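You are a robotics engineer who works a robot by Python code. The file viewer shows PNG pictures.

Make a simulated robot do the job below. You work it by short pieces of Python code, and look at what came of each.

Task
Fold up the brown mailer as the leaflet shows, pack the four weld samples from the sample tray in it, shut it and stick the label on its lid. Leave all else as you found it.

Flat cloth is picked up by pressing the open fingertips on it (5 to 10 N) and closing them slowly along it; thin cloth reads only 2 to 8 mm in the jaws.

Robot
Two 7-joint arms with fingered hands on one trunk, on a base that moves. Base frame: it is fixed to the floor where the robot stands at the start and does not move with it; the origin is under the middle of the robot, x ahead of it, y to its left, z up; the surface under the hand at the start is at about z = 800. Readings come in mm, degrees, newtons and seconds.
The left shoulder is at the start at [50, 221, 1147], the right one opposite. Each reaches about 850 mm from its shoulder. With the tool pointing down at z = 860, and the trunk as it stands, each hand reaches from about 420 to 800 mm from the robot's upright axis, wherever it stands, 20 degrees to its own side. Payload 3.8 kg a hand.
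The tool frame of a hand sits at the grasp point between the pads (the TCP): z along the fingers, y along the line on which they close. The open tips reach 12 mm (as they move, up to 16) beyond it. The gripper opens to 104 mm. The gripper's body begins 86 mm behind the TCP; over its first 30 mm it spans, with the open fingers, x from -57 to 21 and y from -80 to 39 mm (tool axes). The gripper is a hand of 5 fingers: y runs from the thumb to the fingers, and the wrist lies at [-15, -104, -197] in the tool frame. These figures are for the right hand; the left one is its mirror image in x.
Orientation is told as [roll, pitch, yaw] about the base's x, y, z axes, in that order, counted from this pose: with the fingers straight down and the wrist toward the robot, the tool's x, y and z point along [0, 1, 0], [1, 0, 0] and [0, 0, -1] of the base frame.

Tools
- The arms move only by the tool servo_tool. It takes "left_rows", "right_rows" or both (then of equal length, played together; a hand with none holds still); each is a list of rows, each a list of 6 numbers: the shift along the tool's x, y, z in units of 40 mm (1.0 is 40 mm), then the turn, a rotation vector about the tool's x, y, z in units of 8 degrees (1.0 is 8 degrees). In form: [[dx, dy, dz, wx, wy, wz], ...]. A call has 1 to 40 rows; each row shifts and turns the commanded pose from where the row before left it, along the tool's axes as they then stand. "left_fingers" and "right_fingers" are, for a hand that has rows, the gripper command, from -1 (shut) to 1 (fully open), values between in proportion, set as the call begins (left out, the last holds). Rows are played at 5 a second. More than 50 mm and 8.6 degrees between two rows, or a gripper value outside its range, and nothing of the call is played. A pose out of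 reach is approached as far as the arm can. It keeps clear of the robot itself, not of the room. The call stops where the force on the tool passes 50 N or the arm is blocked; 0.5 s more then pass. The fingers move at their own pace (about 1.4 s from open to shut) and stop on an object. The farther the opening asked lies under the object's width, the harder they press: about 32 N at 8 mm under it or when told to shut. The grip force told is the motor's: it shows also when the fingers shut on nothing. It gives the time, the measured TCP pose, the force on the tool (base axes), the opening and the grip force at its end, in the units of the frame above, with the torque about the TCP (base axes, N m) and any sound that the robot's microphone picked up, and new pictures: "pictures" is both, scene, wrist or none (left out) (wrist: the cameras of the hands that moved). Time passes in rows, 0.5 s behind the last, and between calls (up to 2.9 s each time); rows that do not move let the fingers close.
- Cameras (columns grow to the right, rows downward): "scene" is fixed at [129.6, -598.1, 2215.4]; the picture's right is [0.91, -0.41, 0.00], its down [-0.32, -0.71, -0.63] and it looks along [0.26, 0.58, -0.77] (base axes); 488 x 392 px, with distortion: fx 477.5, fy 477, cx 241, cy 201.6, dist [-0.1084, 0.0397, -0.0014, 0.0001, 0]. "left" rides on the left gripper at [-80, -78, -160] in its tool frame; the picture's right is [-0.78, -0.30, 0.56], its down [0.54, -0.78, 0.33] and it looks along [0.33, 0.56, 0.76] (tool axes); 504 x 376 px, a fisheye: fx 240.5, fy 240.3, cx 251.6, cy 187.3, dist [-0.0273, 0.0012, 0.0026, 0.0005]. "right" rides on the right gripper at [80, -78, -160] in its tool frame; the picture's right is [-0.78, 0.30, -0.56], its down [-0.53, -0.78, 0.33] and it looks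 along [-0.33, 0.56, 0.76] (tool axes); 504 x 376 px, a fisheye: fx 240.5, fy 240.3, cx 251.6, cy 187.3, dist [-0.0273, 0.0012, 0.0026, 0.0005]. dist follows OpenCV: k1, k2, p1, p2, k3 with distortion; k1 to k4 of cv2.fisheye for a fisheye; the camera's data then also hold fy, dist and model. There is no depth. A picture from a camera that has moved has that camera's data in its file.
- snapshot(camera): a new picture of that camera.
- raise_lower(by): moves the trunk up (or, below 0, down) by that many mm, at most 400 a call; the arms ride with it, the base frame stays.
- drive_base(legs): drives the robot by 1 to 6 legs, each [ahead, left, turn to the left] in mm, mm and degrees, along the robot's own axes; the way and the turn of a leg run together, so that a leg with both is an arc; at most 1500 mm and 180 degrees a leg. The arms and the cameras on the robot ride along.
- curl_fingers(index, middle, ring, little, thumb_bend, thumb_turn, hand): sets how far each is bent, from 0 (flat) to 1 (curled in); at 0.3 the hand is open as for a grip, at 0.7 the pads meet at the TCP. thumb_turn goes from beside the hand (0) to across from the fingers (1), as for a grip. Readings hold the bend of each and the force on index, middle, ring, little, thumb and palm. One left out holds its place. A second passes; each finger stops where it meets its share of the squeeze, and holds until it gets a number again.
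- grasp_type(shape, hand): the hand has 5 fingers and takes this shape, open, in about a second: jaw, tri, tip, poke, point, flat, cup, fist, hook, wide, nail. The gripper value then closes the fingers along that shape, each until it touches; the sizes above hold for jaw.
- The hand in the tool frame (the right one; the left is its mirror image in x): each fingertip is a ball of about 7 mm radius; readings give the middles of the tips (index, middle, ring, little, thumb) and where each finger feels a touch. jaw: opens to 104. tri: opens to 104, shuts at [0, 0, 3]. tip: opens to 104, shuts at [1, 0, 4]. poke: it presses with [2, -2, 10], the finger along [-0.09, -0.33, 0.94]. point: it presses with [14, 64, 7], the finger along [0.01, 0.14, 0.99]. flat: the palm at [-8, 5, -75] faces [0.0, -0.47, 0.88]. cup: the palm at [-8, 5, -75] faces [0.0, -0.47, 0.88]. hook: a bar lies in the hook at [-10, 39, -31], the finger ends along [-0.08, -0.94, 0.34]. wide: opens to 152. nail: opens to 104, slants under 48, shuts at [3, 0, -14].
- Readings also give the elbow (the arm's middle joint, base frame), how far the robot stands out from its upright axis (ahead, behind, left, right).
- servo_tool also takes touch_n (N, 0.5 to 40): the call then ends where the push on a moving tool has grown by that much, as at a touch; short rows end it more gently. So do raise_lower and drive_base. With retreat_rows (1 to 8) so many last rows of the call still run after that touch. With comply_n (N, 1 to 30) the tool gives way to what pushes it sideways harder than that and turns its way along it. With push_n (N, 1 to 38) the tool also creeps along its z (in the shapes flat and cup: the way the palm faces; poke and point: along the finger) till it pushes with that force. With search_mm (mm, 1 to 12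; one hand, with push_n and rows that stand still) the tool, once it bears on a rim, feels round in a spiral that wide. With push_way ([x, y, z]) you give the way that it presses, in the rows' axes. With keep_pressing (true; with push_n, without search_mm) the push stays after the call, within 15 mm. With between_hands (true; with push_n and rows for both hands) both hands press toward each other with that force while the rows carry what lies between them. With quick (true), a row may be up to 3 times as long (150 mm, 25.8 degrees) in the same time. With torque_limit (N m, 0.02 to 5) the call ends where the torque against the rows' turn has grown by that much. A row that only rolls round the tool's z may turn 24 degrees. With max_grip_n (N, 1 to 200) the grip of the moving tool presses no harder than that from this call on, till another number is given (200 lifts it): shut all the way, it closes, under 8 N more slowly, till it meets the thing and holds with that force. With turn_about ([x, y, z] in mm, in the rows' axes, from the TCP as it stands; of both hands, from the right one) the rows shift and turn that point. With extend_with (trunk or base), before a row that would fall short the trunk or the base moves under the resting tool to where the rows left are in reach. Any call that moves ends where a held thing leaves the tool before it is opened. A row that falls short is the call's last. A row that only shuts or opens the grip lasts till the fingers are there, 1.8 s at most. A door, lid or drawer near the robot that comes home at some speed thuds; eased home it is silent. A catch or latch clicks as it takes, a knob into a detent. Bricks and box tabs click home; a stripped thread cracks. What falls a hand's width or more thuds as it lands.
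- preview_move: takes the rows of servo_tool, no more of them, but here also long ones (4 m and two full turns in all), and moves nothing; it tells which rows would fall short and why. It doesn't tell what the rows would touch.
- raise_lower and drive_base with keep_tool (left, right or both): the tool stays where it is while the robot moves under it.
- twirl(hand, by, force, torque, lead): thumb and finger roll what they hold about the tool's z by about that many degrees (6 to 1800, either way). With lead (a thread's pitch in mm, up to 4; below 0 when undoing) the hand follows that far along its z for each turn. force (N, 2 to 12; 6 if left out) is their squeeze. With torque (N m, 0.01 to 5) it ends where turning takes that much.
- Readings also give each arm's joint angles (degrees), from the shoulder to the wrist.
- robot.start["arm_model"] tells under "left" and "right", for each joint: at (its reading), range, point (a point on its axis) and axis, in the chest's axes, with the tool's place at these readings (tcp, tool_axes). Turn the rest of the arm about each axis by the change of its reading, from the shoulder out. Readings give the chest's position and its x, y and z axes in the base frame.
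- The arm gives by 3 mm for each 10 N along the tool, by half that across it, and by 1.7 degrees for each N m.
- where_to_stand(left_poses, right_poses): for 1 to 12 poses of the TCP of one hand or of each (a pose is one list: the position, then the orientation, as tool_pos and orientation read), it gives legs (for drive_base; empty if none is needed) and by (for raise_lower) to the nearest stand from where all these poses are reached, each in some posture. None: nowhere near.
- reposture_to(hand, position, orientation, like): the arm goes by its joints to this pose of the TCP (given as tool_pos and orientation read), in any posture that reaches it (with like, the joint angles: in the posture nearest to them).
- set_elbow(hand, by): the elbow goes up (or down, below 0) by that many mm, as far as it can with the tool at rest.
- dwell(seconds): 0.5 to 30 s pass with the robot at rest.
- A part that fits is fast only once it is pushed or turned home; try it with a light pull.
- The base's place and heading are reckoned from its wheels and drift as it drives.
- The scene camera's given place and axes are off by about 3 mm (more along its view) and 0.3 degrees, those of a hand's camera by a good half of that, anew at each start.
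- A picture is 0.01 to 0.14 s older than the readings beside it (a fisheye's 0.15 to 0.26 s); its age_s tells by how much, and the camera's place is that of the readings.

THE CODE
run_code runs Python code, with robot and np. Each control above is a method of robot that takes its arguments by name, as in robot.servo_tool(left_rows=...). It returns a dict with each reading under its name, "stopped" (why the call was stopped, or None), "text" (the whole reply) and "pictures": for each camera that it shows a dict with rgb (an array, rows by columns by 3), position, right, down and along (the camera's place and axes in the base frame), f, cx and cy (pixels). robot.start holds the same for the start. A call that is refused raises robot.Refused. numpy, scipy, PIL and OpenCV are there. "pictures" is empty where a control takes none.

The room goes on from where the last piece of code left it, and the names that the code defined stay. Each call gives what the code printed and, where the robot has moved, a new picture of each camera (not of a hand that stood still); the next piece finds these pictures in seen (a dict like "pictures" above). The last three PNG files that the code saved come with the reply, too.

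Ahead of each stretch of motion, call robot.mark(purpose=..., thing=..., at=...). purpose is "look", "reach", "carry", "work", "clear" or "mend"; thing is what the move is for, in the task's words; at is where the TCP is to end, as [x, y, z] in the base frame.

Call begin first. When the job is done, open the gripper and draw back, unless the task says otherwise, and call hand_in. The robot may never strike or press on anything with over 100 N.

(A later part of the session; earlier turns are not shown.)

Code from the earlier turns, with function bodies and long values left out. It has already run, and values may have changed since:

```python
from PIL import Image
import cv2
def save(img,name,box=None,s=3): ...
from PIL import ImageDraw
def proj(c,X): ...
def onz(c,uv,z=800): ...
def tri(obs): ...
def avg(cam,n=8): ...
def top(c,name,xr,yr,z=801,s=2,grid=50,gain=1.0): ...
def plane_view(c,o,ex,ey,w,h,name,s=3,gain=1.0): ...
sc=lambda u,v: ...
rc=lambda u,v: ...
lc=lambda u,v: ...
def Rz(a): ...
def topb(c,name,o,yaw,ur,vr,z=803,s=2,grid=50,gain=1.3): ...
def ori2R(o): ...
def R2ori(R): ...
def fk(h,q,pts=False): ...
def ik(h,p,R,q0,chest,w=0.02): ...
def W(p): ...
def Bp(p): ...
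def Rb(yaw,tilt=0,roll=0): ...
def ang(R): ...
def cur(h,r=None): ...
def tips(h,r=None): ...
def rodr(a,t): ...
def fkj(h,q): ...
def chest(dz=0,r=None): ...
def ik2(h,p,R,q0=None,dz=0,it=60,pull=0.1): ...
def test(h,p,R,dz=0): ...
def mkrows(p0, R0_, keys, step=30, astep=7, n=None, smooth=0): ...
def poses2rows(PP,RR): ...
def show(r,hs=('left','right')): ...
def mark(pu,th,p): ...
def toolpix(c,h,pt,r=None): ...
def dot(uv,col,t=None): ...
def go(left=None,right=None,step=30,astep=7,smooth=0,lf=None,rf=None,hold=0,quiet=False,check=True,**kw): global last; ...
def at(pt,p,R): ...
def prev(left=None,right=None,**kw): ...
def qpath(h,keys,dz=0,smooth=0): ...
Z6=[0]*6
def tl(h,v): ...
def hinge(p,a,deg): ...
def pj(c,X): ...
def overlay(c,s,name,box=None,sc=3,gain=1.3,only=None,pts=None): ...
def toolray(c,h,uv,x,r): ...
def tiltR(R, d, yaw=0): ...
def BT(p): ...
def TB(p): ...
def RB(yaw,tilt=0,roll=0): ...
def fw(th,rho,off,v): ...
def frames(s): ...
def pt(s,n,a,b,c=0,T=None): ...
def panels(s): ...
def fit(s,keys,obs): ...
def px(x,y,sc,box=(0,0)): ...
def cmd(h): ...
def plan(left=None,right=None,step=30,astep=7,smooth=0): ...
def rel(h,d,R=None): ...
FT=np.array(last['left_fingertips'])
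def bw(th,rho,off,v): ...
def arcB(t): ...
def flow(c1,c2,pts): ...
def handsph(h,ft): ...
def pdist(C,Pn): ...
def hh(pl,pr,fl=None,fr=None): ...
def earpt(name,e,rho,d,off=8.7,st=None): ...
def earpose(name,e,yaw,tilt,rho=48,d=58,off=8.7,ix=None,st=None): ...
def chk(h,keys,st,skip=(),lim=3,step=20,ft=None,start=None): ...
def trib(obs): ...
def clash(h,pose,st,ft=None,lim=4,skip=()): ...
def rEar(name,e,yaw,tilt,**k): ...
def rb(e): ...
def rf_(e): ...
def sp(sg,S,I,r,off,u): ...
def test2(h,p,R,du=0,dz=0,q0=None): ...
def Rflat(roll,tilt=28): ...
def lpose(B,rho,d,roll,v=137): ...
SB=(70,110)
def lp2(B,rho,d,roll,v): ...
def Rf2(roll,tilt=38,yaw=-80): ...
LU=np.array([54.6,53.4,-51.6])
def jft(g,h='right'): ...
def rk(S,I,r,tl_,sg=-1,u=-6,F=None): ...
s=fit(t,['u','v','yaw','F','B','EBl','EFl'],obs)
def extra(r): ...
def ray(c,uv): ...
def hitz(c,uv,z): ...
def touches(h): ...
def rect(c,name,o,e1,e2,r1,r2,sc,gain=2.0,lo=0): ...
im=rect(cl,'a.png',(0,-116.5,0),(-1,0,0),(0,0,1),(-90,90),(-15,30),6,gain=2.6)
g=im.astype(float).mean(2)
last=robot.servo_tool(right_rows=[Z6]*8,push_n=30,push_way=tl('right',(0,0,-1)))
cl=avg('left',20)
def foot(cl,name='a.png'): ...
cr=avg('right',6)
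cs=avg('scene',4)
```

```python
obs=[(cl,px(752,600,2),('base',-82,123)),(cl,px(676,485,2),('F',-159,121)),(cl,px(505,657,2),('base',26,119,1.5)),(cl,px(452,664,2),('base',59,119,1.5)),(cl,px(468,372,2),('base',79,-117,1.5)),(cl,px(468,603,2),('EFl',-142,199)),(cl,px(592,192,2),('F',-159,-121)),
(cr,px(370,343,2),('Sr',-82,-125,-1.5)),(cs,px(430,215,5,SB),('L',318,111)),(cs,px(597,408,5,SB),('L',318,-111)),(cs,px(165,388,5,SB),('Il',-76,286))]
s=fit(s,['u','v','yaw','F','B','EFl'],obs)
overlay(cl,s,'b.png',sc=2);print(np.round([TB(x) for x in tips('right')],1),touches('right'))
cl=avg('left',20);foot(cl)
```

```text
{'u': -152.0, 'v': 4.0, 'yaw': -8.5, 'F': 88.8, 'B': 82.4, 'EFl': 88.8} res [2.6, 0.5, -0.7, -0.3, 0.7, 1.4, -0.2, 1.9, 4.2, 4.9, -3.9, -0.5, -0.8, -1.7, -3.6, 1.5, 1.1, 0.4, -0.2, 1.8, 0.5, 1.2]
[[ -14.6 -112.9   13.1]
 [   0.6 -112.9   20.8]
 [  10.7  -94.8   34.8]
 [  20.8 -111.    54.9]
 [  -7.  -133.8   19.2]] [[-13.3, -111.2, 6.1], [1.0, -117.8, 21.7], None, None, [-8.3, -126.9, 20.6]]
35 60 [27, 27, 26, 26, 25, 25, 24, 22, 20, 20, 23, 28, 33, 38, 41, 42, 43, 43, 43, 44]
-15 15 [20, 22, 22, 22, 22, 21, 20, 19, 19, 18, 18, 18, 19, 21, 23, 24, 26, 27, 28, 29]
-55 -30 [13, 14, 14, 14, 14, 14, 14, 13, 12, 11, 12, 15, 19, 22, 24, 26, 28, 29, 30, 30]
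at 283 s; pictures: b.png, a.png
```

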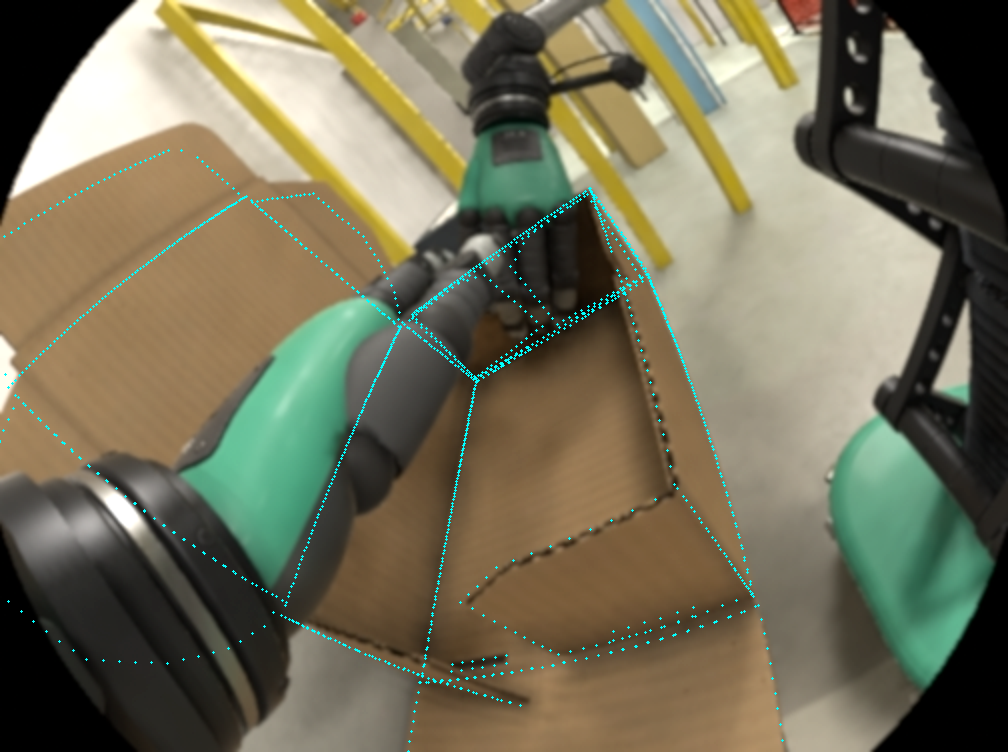

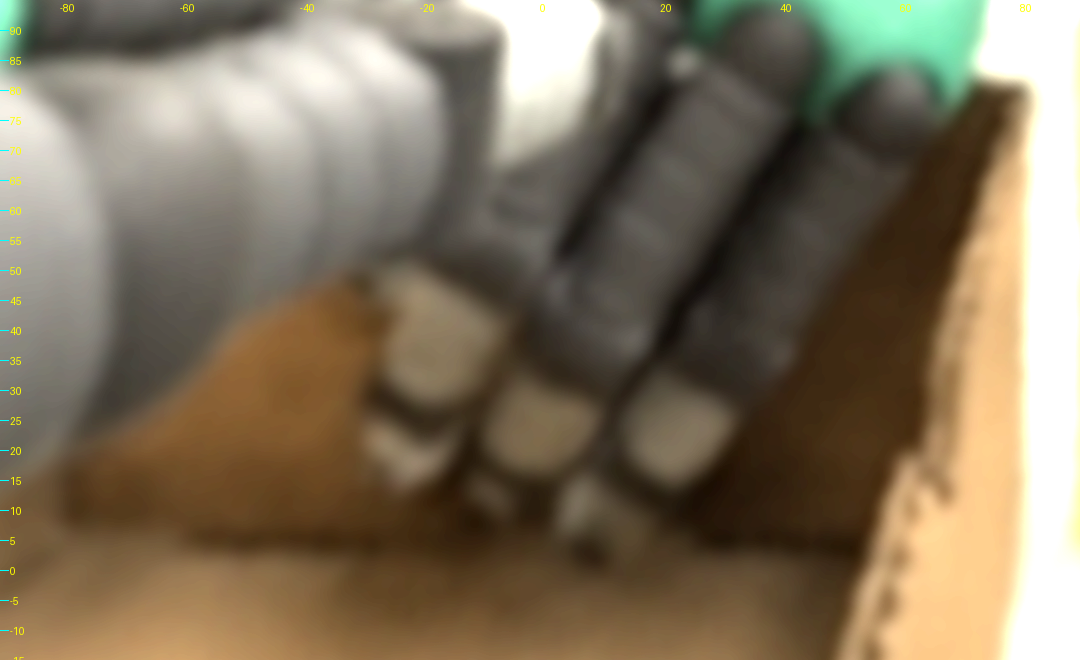

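```python
s.update(yaw=-9.3,B=84)
p,R=cur('right')
k=(np.array([-177.5,-116.0,20.5]),Rb(82,0))
mark('mend','mailer right inner wall',k[0])
go(right=[(p+[0,1,3],R,8),(np.array([-179,-115.5,25]),Rb(83.5,0,-15)),k],step=10,astep=6,rf=-0.62)
print(last['right_fingertips'],touches('right'))
last=robot.servo_tool(right_rows=[Z6]*12,right_fingers=-1,max_grip_n=200);show(last,['right'])
print(last['right_fingertips'],last.get('right_touch'),touches('right'),last['right_gripper_force'],extra(last))
cl=avg('left',20);foot(cl);overlay(cl,s,'b.png',sc=2)
```

```text
t 285.8 stopped None
right [-176.8 -117.5   22.8] [81.9 -0.5  0. ] F [ 0.3 -0.2  0.2] gap 13.6 ff [0.4, 0.2, 0.3, 0.3, 0.3, 0.1] q [16, 41, -36, 106, 68, -66, -51]
[[6.0, 13.5, 4.4], [-10.9, 14.2, 4.2], [-27.3, 13.1, 0.9], [-42.7, 11.7, -12.0], [0.9, -13.4, 2.2]] [[-11.1, -117.4, 18.8], None, None, None, [-5.4, -130.4, 21.1]]
t 288.6 stopped None
right [-176.7 -117.5   22.4] [81.9 -0.4  0. ] F [0.6 0.4 0.8] gap 7.8 ff [18.0, 6.2, 1.2, 0.1, 25.2, 0.1] q [16, 41, -36, 106, 68, -66, -51]
  ! left_mean force: [0.03, 0.17, -0.07]
  ! right_mean force: [-0.2, -0.11, 0.03]
[[3.3, 11.9, 3.0], [-12.5, 9.5, 3.2], [-26.8, 7.8, -0.7], [-42.8, 8.5, -12.8], [0.6, -6.7, 2.0]] [[4.8, 8.3, 3.1], [-11.0, 5.2, 3.6], [-26.1, 1.8, -1.1], None, [0.4, -2.7, 0.8]] [[-9.7, -115.8, 19.2], [6.1, -118.5, 18.8], [21.3, -121.6, 23.5], None, [-5.1, -126.7, 21.6]] 31.5 []
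35 60 [15, 14, 12, 11, 11, 12, 14, 17, 20, 23, 25, 26, 27, 28, 29, 29, 30, 31, 32, 34]
-15 15 [30, 29, 27, 25, 23, 21, 20, 21, 22, 23, 23, 24, 25, 26, 28, 29, 31, 33, 35, 37]
-55 -30 [59, 60, 61, 62, 63, 63, 64, 65, 66, 66, 66, 67, 67, 69, 71, 72, 74, 75, 75, 76]
at 289 s; pictures: scene, right, a.png, b.png
```

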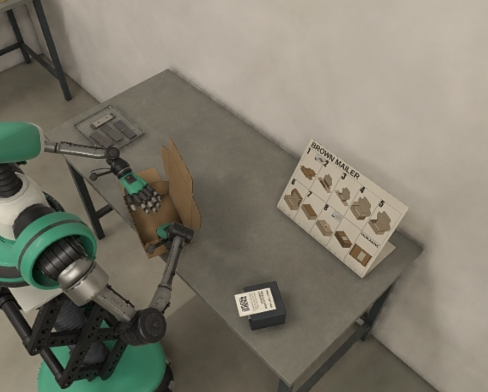

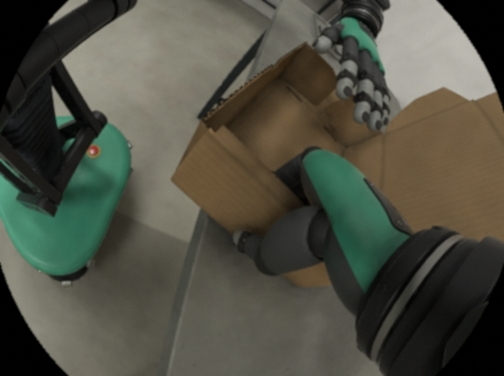

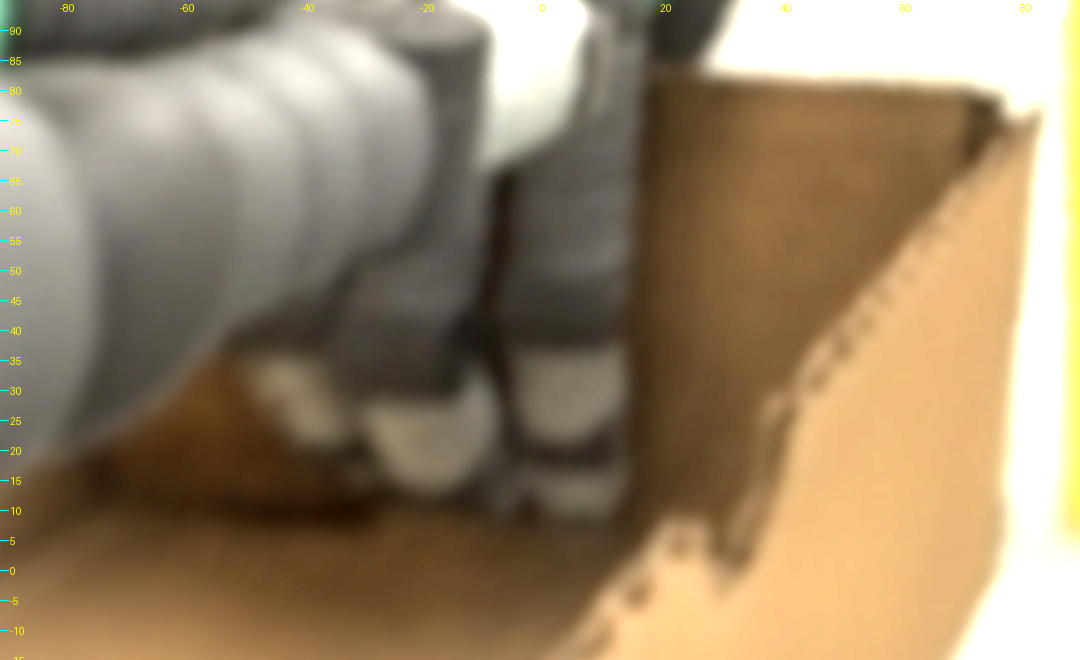

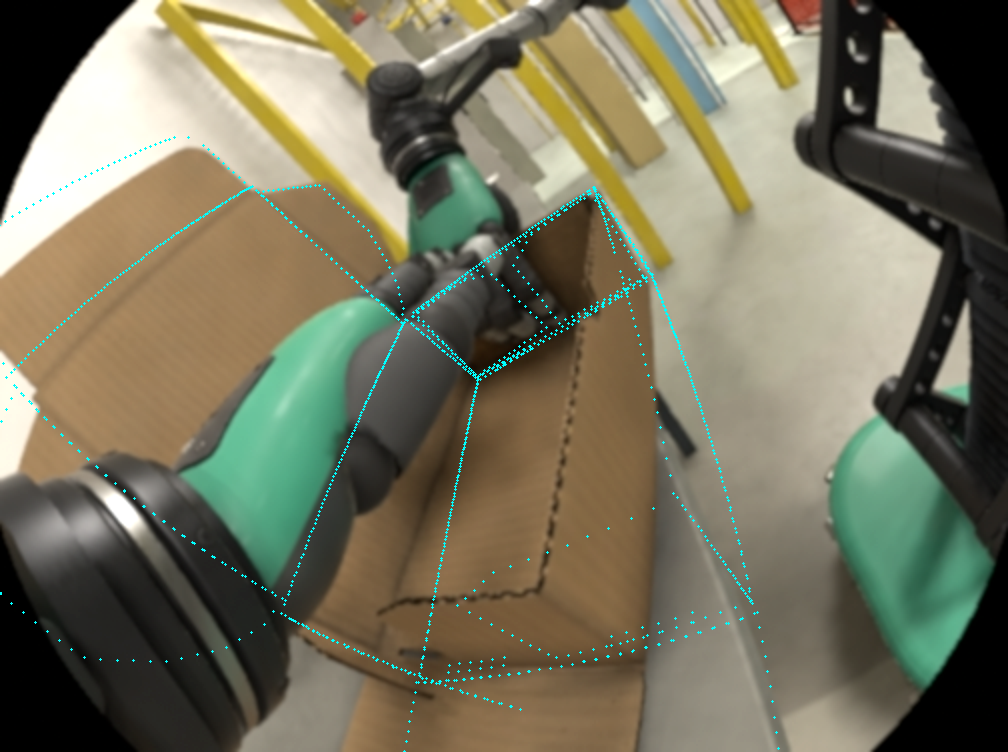

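```python
cs=avg('scene',4);cr=avg('right',4)
obs=[(cl,px(641,662,2),('base',-82,123)),(cl,px(540,593,2),('F',-159,121)),(cl,px(441,657,2),('base',26,119,1.5)),(cl,px(400,651,2),('base',59,119,1.5)),(cl,px(378,612,2),('EFl',-142,199)),(cl,px(597,195,2),('F',-159,-121)),(cl,px(35,393,2),('L',318,111)),(cl,px(258,198,2),('L',318,-111)),(cr,px(171,181,1),('Sr',-82,-125,-1.5)),(cr,px(306,43,1),('F',-159,121))]
s=fit(s,['u','v','yaw','F','B','EFl'],obs)
overlay(cl,s,'b.png',sc=2);overlay(cr,s,'a.png',box=(130,20,400,300),sc=3.5);overlay(cs,s,'c.png',box=(70,110,270,310),sc=5);print(np.round([TB(x) for x in tips('right')],1),touches('right'))
```

```text
{'u': -129.9, 'v': -0.6, 'yaw': -18.4, 'F': 84.0, 'B': 81.4, 'EFl': 89.1} res [2.4, 3.3, -1.0, -3.6, -0.8, 0.5, -0.7, 1.5, -2.7, -0.9, 1.0, -1.3, 0.0, 0.8, -2.5, -2.0, -1.2, 0.4, 3.9, -2.7]
[[ -12.9 -114.6   19.3]
 [   3.1 -114.2   19.1]
 [  17.5 -113.3   23. ]
 [  33.1 -109.6   35.1]
 [  -6.9 -132.5   20.4]] [[-13.7, -118.5, 19.2], [2.4, -118.7, 18.8], [17.8, -119.3, 23.5], None, [-7.4, -128.5, 21.6]]
at 289 s; pictures: b.png, a.png, c.png
```

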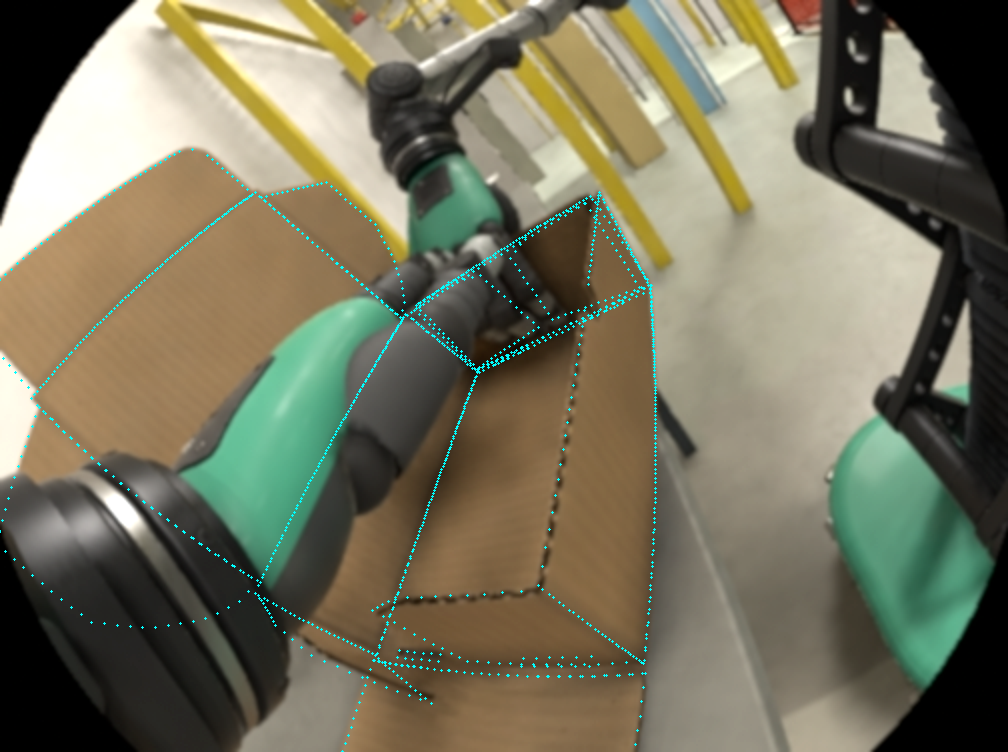

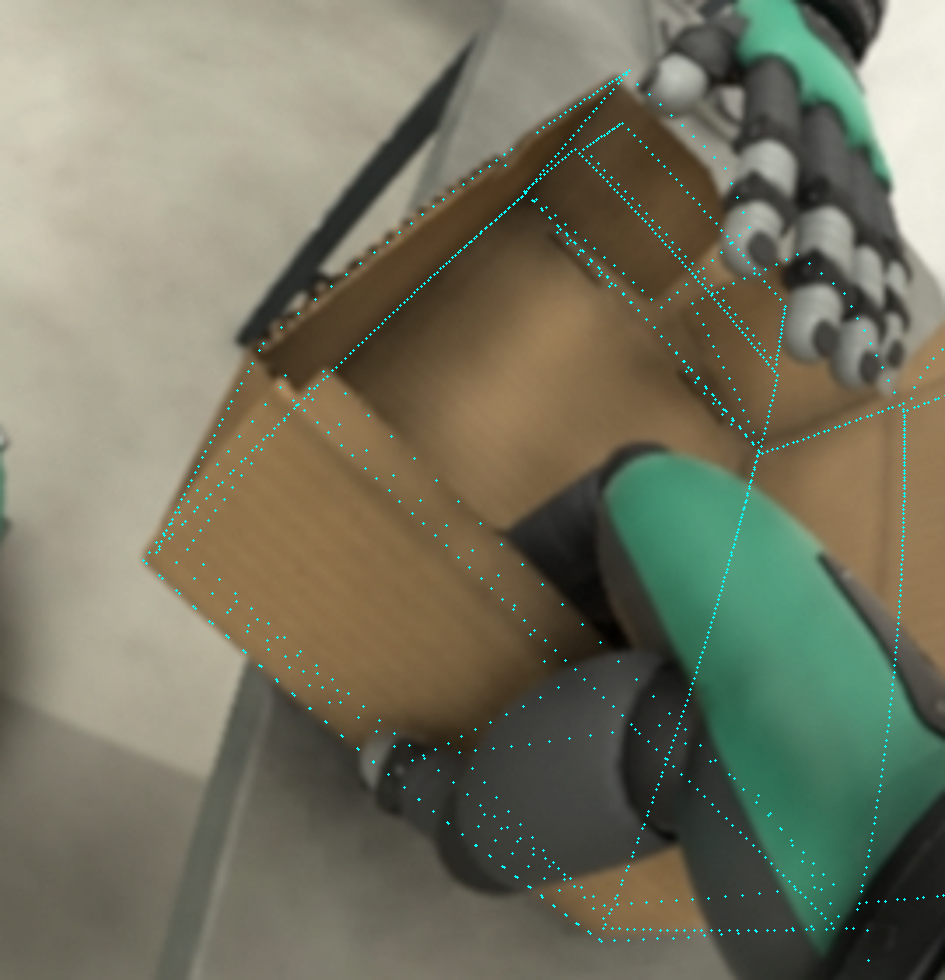

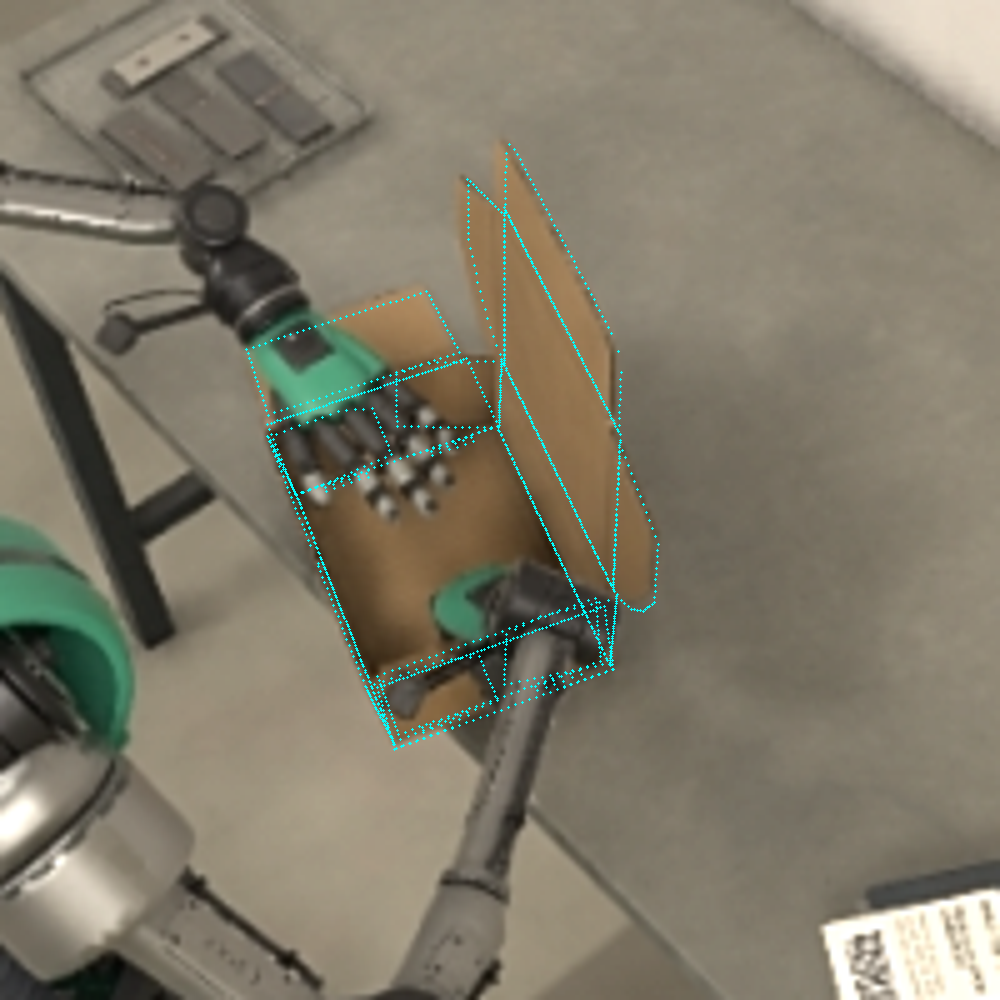

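```python
def carrybox(h,u,v,yaw,dz=0):
    p,R=cmd(h);pb=TB(p);Rz_=Rz(yaw-s['yaw']);return (Rz(yaw)@pb+[u,v,dz],Rz_@R)
k=carrybox('right',-165,3,0)
mark('mend','mailer',k[0])
go(right=[k],step=8,astep=3.5)
s.update(u=-165,v=3,yaw=0)
print(touches('right'))
kk=[(BT((-7,-123,23)),RB(90,0))]
go(right=kk,step=8,astep=4,rf=-0.45,hold=4)
print(last['right_fingertips'],touches('right'),extra(last))
cl=avg('left',20);foot(cl);overlay(cl,s,'b.png',sc=2);cr=avg('right',4);overlay(cr,s,'c.png',box=(130,20,400,300),sc=3.5)
```

```text
t 290.1 stopped None
right [-173.7 -122.    20.2] [ 1.002e+02 -2.000e-01 -1.000e-01] F [ 0.5 -0.3  0.6] gap 7.7 ff [17.9, 7.2, 1.2, 0.0, 26.2, 0.1] q [23, 39, -40, 98, 77, -76, -70]
[[-14.8, -117.9, 17.7], [1.0, -117.8, 17.0], [17.1, -118.4, 20.8], None, [-8.4, -126.8, 19.6]]
t 291.9 stopped None
right [-171.8 -119.5   23. ] [90.3 -0.3  0. ] F [ 0.9 -0.2  0.4] gap 28.9 ff [0.4, 0.3, 0.1, 0.0, 0.0, 0.1] q [20, 40, -37, 102, 73, -71, -60]
  ! left_mean force: [0.15, -0.01, -0.07]
  ! right_mean force: [0.04, 0.56, 0.27]
[[6.0, 22.5, 4.6], [-11.1, 21.9, 3.6], [-27.1, 21.7, 1.1], [-43.7, 23.0, -12.9], [-0.3, -22.4, 3.3]] [[-13.0, -106.6, 17.0], [3.6, -107.4, 17.3], None, None, None] []
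35 60 [23, 22, 21, 21, 21, 20, 19, 18, 17, 16, 16, 17, 18, 19, 20, 21, 23, 25, 26, 28]
-15 15 [30, 29, 28, 28, 27, 26, 25, 23, 21, 20, 21, 21, 22, 22, 23, 24, 24, 25, 26, 27]
-55 -30 [40, 39, 38, 38, 37, 37, 36, 34, 32, 29, 26, 25, 24, 23, 24, 24, 25, 26, 28, 29]
at 292 s; pictures: scene, right, a.png, b.png, c.png
```

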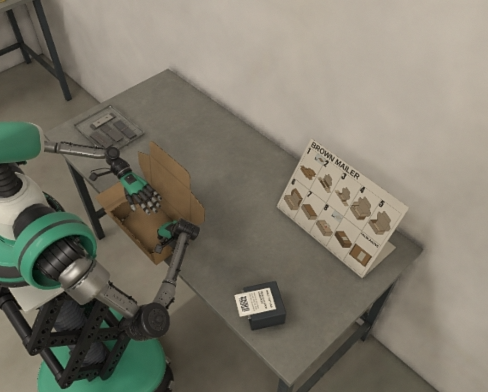

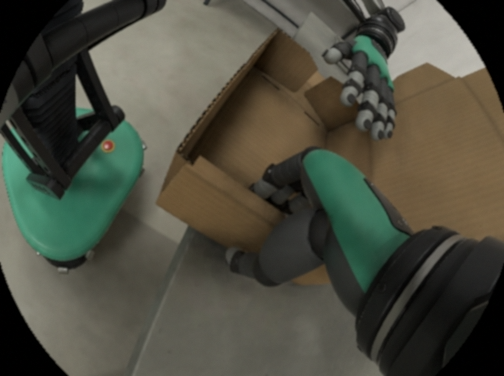

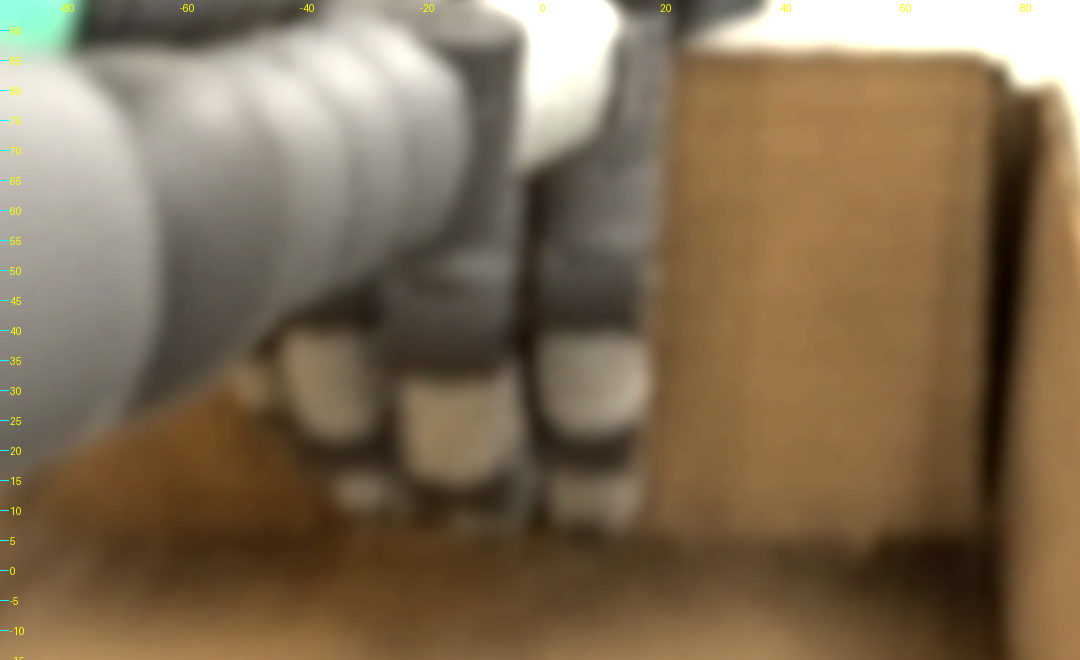

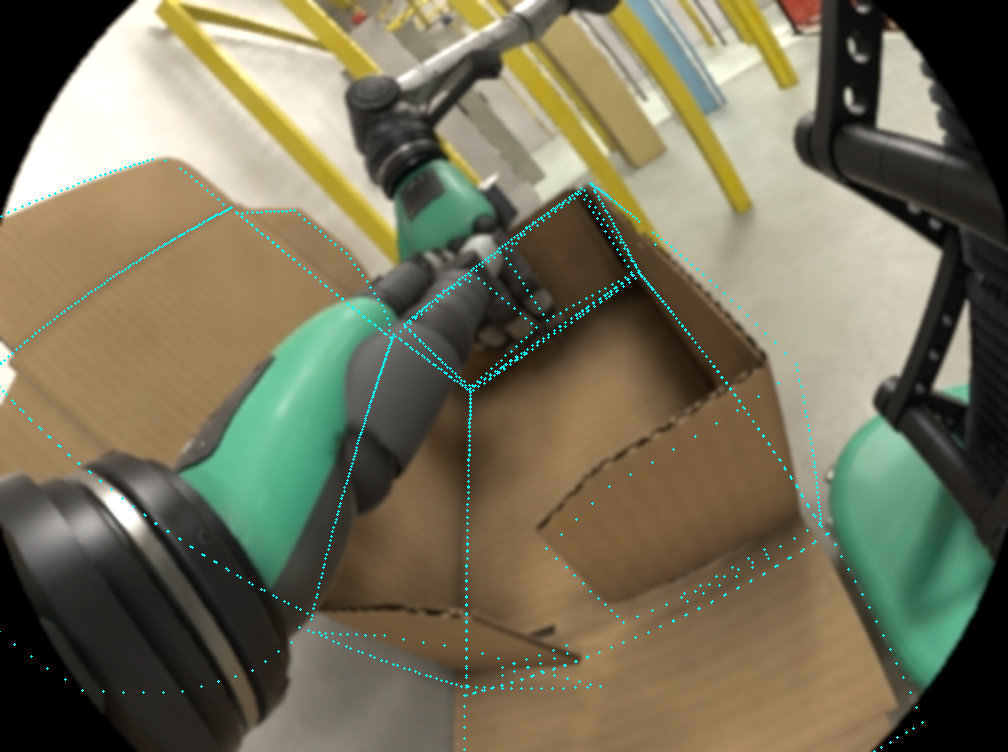

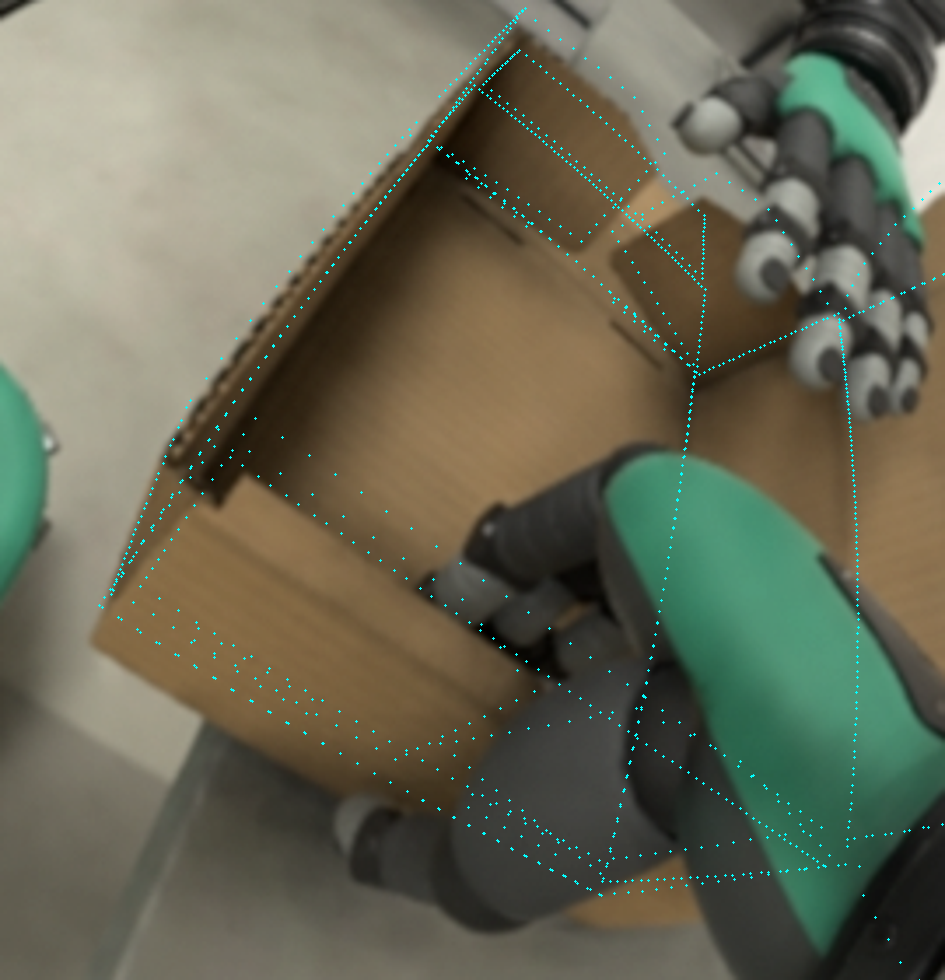

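```python
cs=avg('scene',4)
RB2=(130,20)
obs=[(cl,px(800,520,2),('base',-82,123)),(cl,px(765,360,2),('F',-159,121)),(cl,px(555,628,2),('base',26,119,1.5)),(cl,px(540,527,2),('EFl',-142,199)),(cl,px(611,600,2),('EFl',-84,199)),(cl,px(15,370,2),('L',318,111)),(cl,px(235,208,2),('L',318,-111)),(cl,px(897,712,2),('Sl',-82,202)),(cl,px(580,660,2),('EBl',84,199)),
(cr,px(90,641,3.5,RB2),('Sr',-82,-125,-1.5)),(cr,px(168,463,3.5,RB2),('F',-159,-121)),(cr,px(465,197,3.5,RB2),('base',-59,119,1.5)),(cr,px(523,243,3.5,RB2),('base',-26,119,1.5)),(cr,px(612,321,3.5,RB2),('base',26,119,1.5)),(cr,px(661,367,3.5,RB2),('base',59,119,1.5)),(cr,px(610,257,3.5,RB2),('EBl',142,199))]
s.update(Ir=168)
s=fit(s,['u','v','yaw','F','B','EFl','EBl'],obs)
overlay(cl,s,'b.png',sc=2);print(np.round([TB(x) for x in tips('right')],1),touches('right'))
c0=pj(cl,BT((0,125,0)));overlay(cl,None,'a.png',box=(190,230,460,376),sc=4,gain=1.6)
```

```text
{'u': -161.2, 'v': -6.8, 'yaw': -0.5, 'F': 83.9, 'B': 82.4, 'EFl': 89.8, 'EBl': 76.8} res [2.1, -1.0, -0.5, -2.2, 0.0, 2.2, -5.0, -0.4, -1.9, 1.5, -3.3, -7.1, 0.8, -2.0, -0.2, -2.3, 4.3, -4.6, -0.7, 2.4, 2.3, -3.3, 1.7, -1.4, 2.2, -0.4, 1.9, -0.5, 2.5, -0.0, 30.5, -18.4]
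[[ -15.9  -90.4   18.3]
 [   1.2  -90.8   19.3]
 [  17.2  -90.7   21.8]
 [  33.8  -89.1   35.8]
 [  -9.  -135.2   19.8]] [[-15.9, -96.9, 17.0], [0.7, -97.6, 17.3], None, None, None]
at 292 s; pictures: b.png, a.png
```

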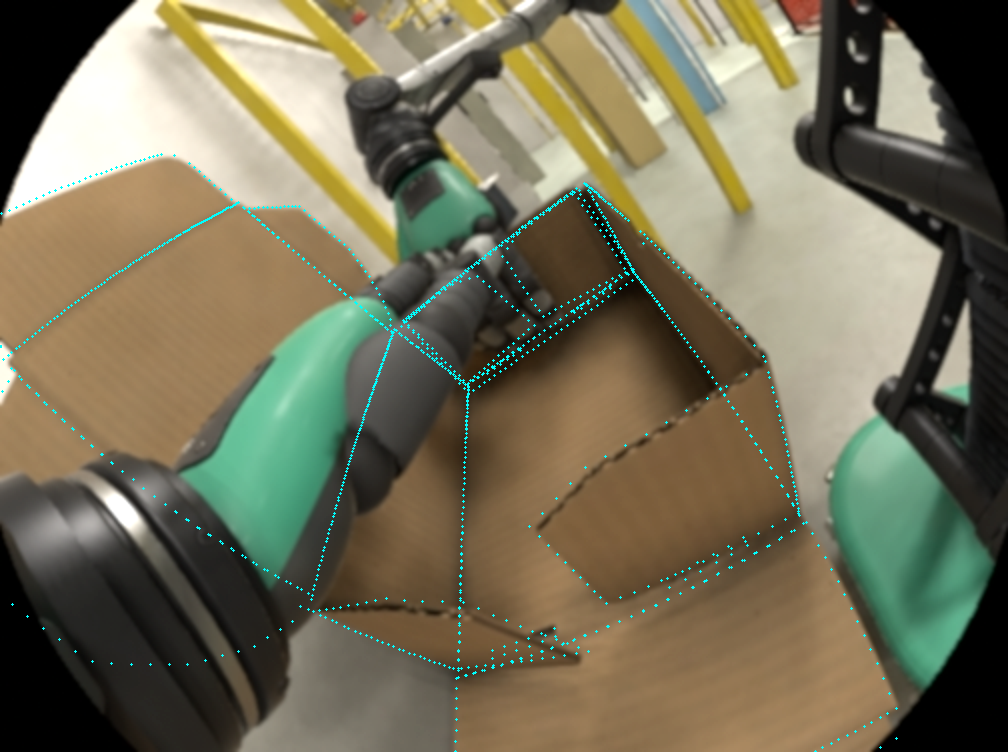

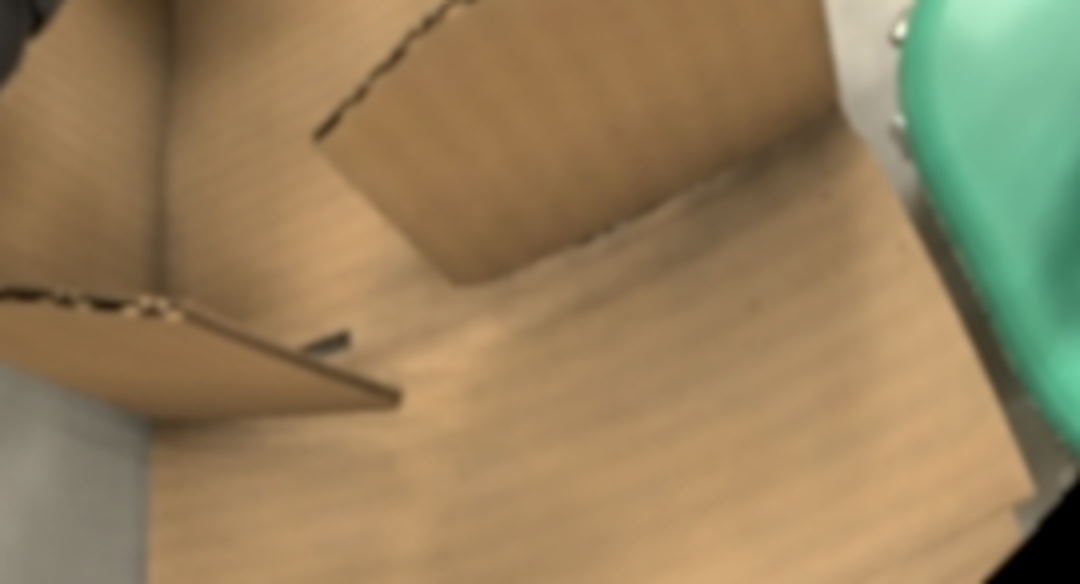

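```python
obs=[(cl,px(800,520,2),('base',-82,123)),(cl,px(765,360,2),('F',-159,121)),(cl,px(540,527,2),('EFl',-142,199)),(cl,px(611,600,2),('EFl',-84,199)),(cl,px(15,370,2),('L',318,111)),(cl,px(235,208,2),('L',318,-111)),(cl,px(897,712,2),('Sl',-82,202)),(cl,px(580,660,2),('EBl',142,199)),
(cr,px(90,641,3.5,RB2),('Sr',-82,-125,-1.5)),(cr,px(168,463,3.5,RB2),('F',-159,-121)),(cr,px(695,380,3.5,RB2),('base',80,121,1.5))]
s=fit(s,['u','v','yaw','F','B','EFl','EBl'],obs)
cl=avg('left',30)
im=rect(cl,'a.png',(0,0,3.4),(-1,0,0),(0,-1,0),(-100,100),(-225,-95),5.5,gain=4,lo=50)
g=im.astype(float).mean(2)
for u0,u1 in ((27,33),(8,18)):
    print(u0,u1,np.round(g[:, int((-u1+100)*5.5):int((-u0+100)*5.5)].mean(1)[np.round(np.arange(10,40)*5.5).astype(int)]).astype(int).tolist())
print('w from 105')
```

```text
{'u': -160.8, 'v': -0.7, 'yaw': 1.3, 'F': 83.8, 'B': 87.9, 'EFl': 93.1, 'EBl': 71.0} res [8.0, -0.1, 8.0, -2.7, -0.1, -1.4, 2.3, 1.3, -7.5, -23.8, 4.9, -10.5, 10.3, -2.9, -38.3, -8.3, 6.0, 1.7, 11.5, -3.4, 0.6, -0.6]
27 33 [94, 94, 90, 76, 60, 52, 55, 64, 74, 81, 80, 75, 70, 64, 58, 53, 52, 54, 58, 59, 58, 56, 57, 69, 81, 87, 89, 91, 92, 91]
8 18 [83, 85, 86, 86, 86, 86, 87, 88, 88, 87, 86, 85, 84, 86, 89, 93, 96, 100, 102, 101, 99, 97, 96, 96, 98, 99, 99, 98, 97, 97]
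w from 105
at 292 s; pictures: a.png
```

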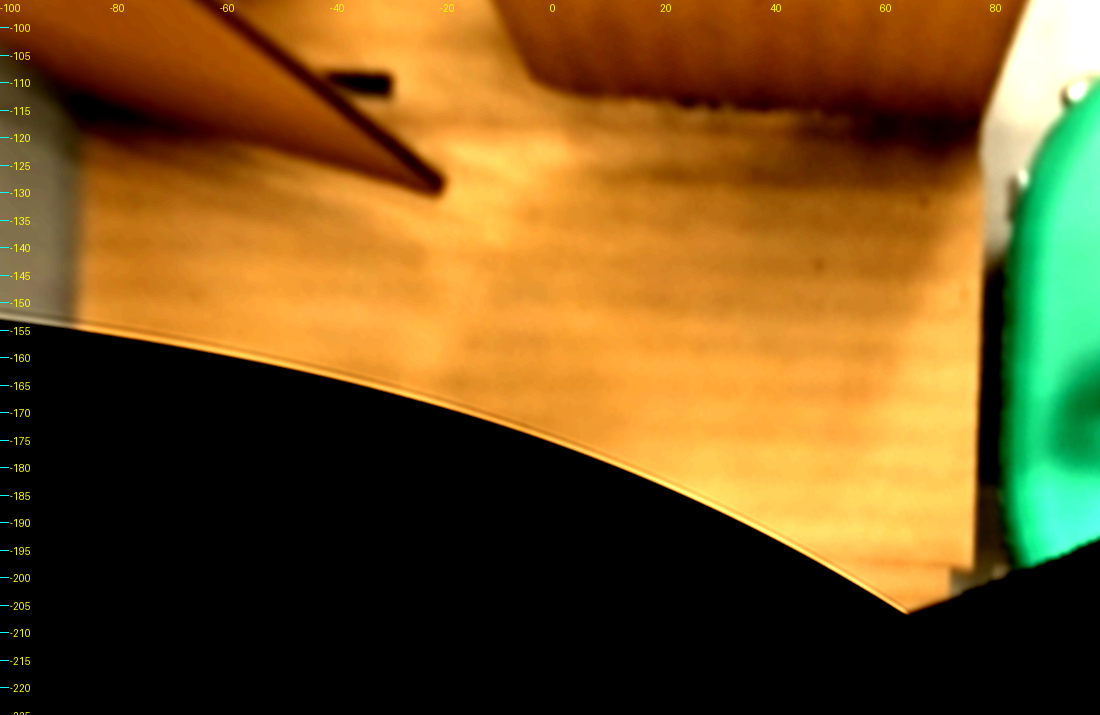

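```python
obs=[(cl,px(800,520,2),('base',-82,123)),(cl,px(765,360,2),('F',-159,121)),(cl,px(540,527,2),('EFl',-142,199)),(cl,px(611,600,2),('EFl',-84,199)),(cl,px(15,370,2),('L',318,111)),(cl,px(235,208,2),('L',318,-111)),(cl,px(897,712,2),('Sl',-82,202)),(cl,px(580,660,2),('EBl',84,199)),(cl,px(555,628,2),('base',26,117.5,1.5)),
(cr,px(90,641,3.5,RB2),('Sr',-82,-125,-1.5)),(cr,px(168,463,3.5,RB2),('F',-159,-121)),(cr,px(695,380,3.5,RB2),('base',80,121,1.5))]
s=fit(s,['u','v','yaw','F','B','EFl','EBl'],obs)
im=rect(cl,'a.png',(0,0,3.4),(-1,0,0),(0,-1,0),(-100,100),(-215,-95),5.5,gain=4,lo=50)
kL=[at(LU,BT((56,133,102)),Rf2(10)),at(LU,BT((56,133.5,84)),Rf2(10))]
chk('left',kL,s,ft=FT);prev(left=kL)
R38=RB(90,0,-38);kP=(BT((33,-121,36)),R38)
print(clash('right',kP,s,ft=jft(-.45),skip=('Ir','Sr','str','EFr','EBr')));qpath('right',[kP])
print([TB(kP[0]+R38@f).round() for f in jft(-.45)],TB(kP[0]+R38@np.array([16,2,-80.])).round())
```

```text
{'u': -162.2, 'v': -7.1, 'yaw': -0.7, 'F': 84.6, 'B': 80.3, 'EFl': 90.1, 'EBl': 73.4} res [2.6, -1.3, -1.2, -1.7, -4.8, -0.2, -1.1, 1.0, -3.0, -1.0, -1.2, 1.7, -0.0, -2.3, 1.7, 0.2, 0.3, 0.2, -2.2, 1.4, 1.7, -4.0, 1.3, 3.9]
   [-11. 134.  21.] [-73.4  35.6 -12.1] ['EFl/t2 1', 'EBl/rp -1']
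  nearest to other hand ('mt', 'r0', 58)
4 rows: every row is in reach
[]
[-172. -120.   23.] [90.3 -0.3  0. ] e0 [ 20.  40. -37. 102.  73. -71. -60.] d437
[-165. -121.   25.] [90.1 -0.3 -6.3] e0 [ 16.  41. -35. 106.  69. -67. -62.] d423
[-158. -123.   27.] [ 89.9  -0.3 -12.7] e0 [ 13.  42. -33. 109.  66. -62. -64.] d410
[-151. -124.   30.] [ 89.8  -0.2 -19. ] e0 [ 10.  43. -32. 111.  62. -57. -66.] d399
[-144. -126.   32.] [ 89.6  -0.2 -25.3] e0 [  6.  44. -31. 114.  59. -51. -68.] d390
[-138. -127.   34.] [ 89.4  -0.1 -31.7] e0 [  4.  45. -30. 115.  55. -45. -70.] d384
[-131. -128.   36.] [ 89.3  -0.  -38. ] e0 [  1.  46. -30. 116.  52. -38. -72.] d381
[array([  31., -100.,   29.]), array([  44., -100.,   40.]), array([ 54., -99.,  53.]), array([ 58., -98.,  73.]), array([  35., -143.,   34.])] [ -29. -119.   89.]
at 292 s; pictures: scene, a.png
```

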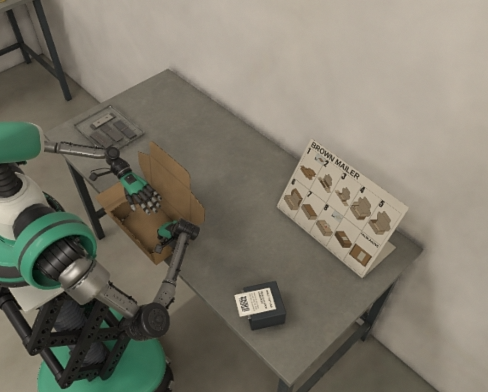

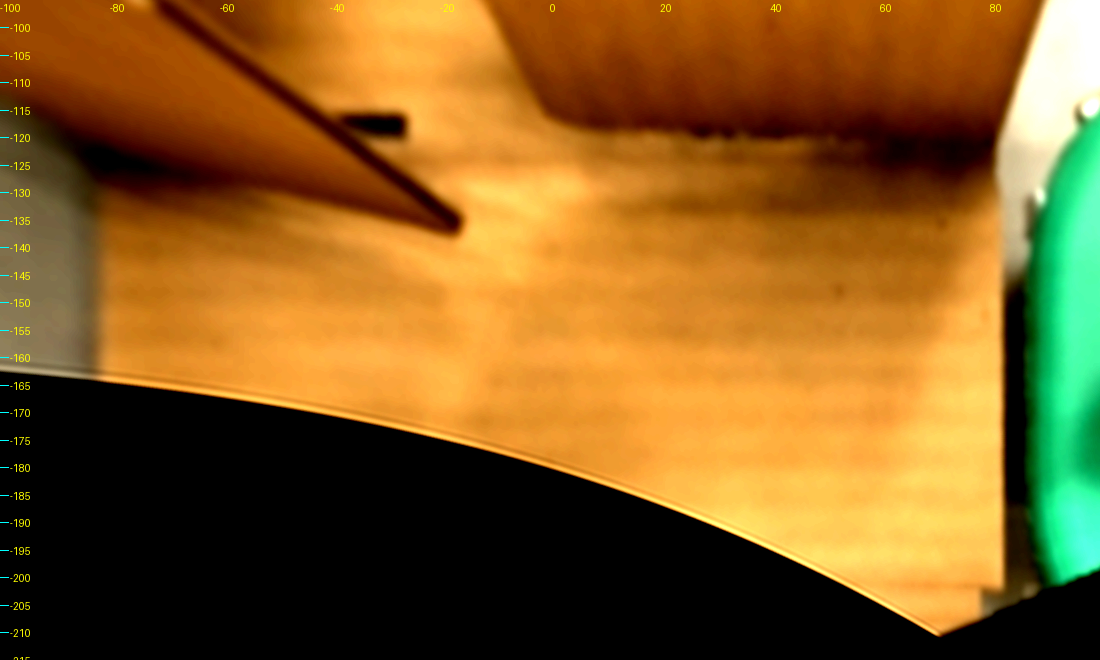

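```python
mark('reach','mailer left ears',kL[-1][0])
go(left=kL,step=22,smooth=1)
kk=[at(LU,BT((56,133.5,81.5)),Rf2(10))+(2,),at(LU,BT((49,133,78)),Rf2(8.5)),at(LU,BT((43.5,132.5,75.5)),Rf2(6))]
mark('work','mailer left ears',kk[-1][0])
go(left=kk,step=3.5,astep=2,push_n=8,push_way=tl('left',(0,0,-1)),hold=1)
last=robot.servo_tool(left_rows=[Z6]*4,push_n=14,push_way=tl('left',(0,0,-1)));show(last)
print(touches('left'),touches('right'),extra(last))
t=dict(s,F=90,B=90)
cs=avg('scene',4);cl=avg('left',3);cr=avg('right',4)
overlay(cs,t,'a.png',box=(70,110,270,310),sc=5);overlay(cl,t,'b.png',sc=2);overlay(cr,t,'c.png',box=(130,20,400,300),sc=3.5)
```

```text
t 293.1 stopped None
left [-171.1  128.6   19.3] [-73.7  36.  -12.1] F [ 0.3  1.1 -0.8] gap 0.4 ff [0.1, 0.1, 0.0, 0.0, 0.1, 0.0] q [22, 53, -53, 84, 144, -54, -102]
t 294.8 stopped None
left [-178.1  128.5    8.8] [-75.2  36.6  -8. ] F [2.8 0.6 9.7] gap 0.4 ff [0.0, 0.0, 0.0, 2.4, 7.0, 0.1] q [18, 53, -51, 85, 144, -52, -107]
t 296.1 stopped None
left [-177.5  129.2    7.3] [-75.2  36.8  -8.1] F [ 3.3  0.5 13.2] gap 0.4 ff [0.1, 0.0, 0.1, 5.0, 8.6, 0.0] q [18, 53, -51, 84, 144, -52, -107]
right [-172.1 -119.8   23.2] [90.3 -0.2  0. ] F [ 0.6 -0.5  1.3] gap 27.8 ff [0.9, 0.0, 0.0, 0.1, 0.6, 0.0] q [20, 40, -37, 102, 73, -71, -60]
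  ! left_mean force: [2.77, 1.32, 11.46]
  ! right_mean force: [-0.03, 0.25, 0.39]
[None, None, None, [47.5, 132.8, 74.5], [-45.2, 121.6, 77.0]] [[-15.2, -96.8, 16.6], None, None, None, [-7.9, -128.2, 19.7]] []
at 296 s; pictures: scene, left, a.png, b.png, c.png
```

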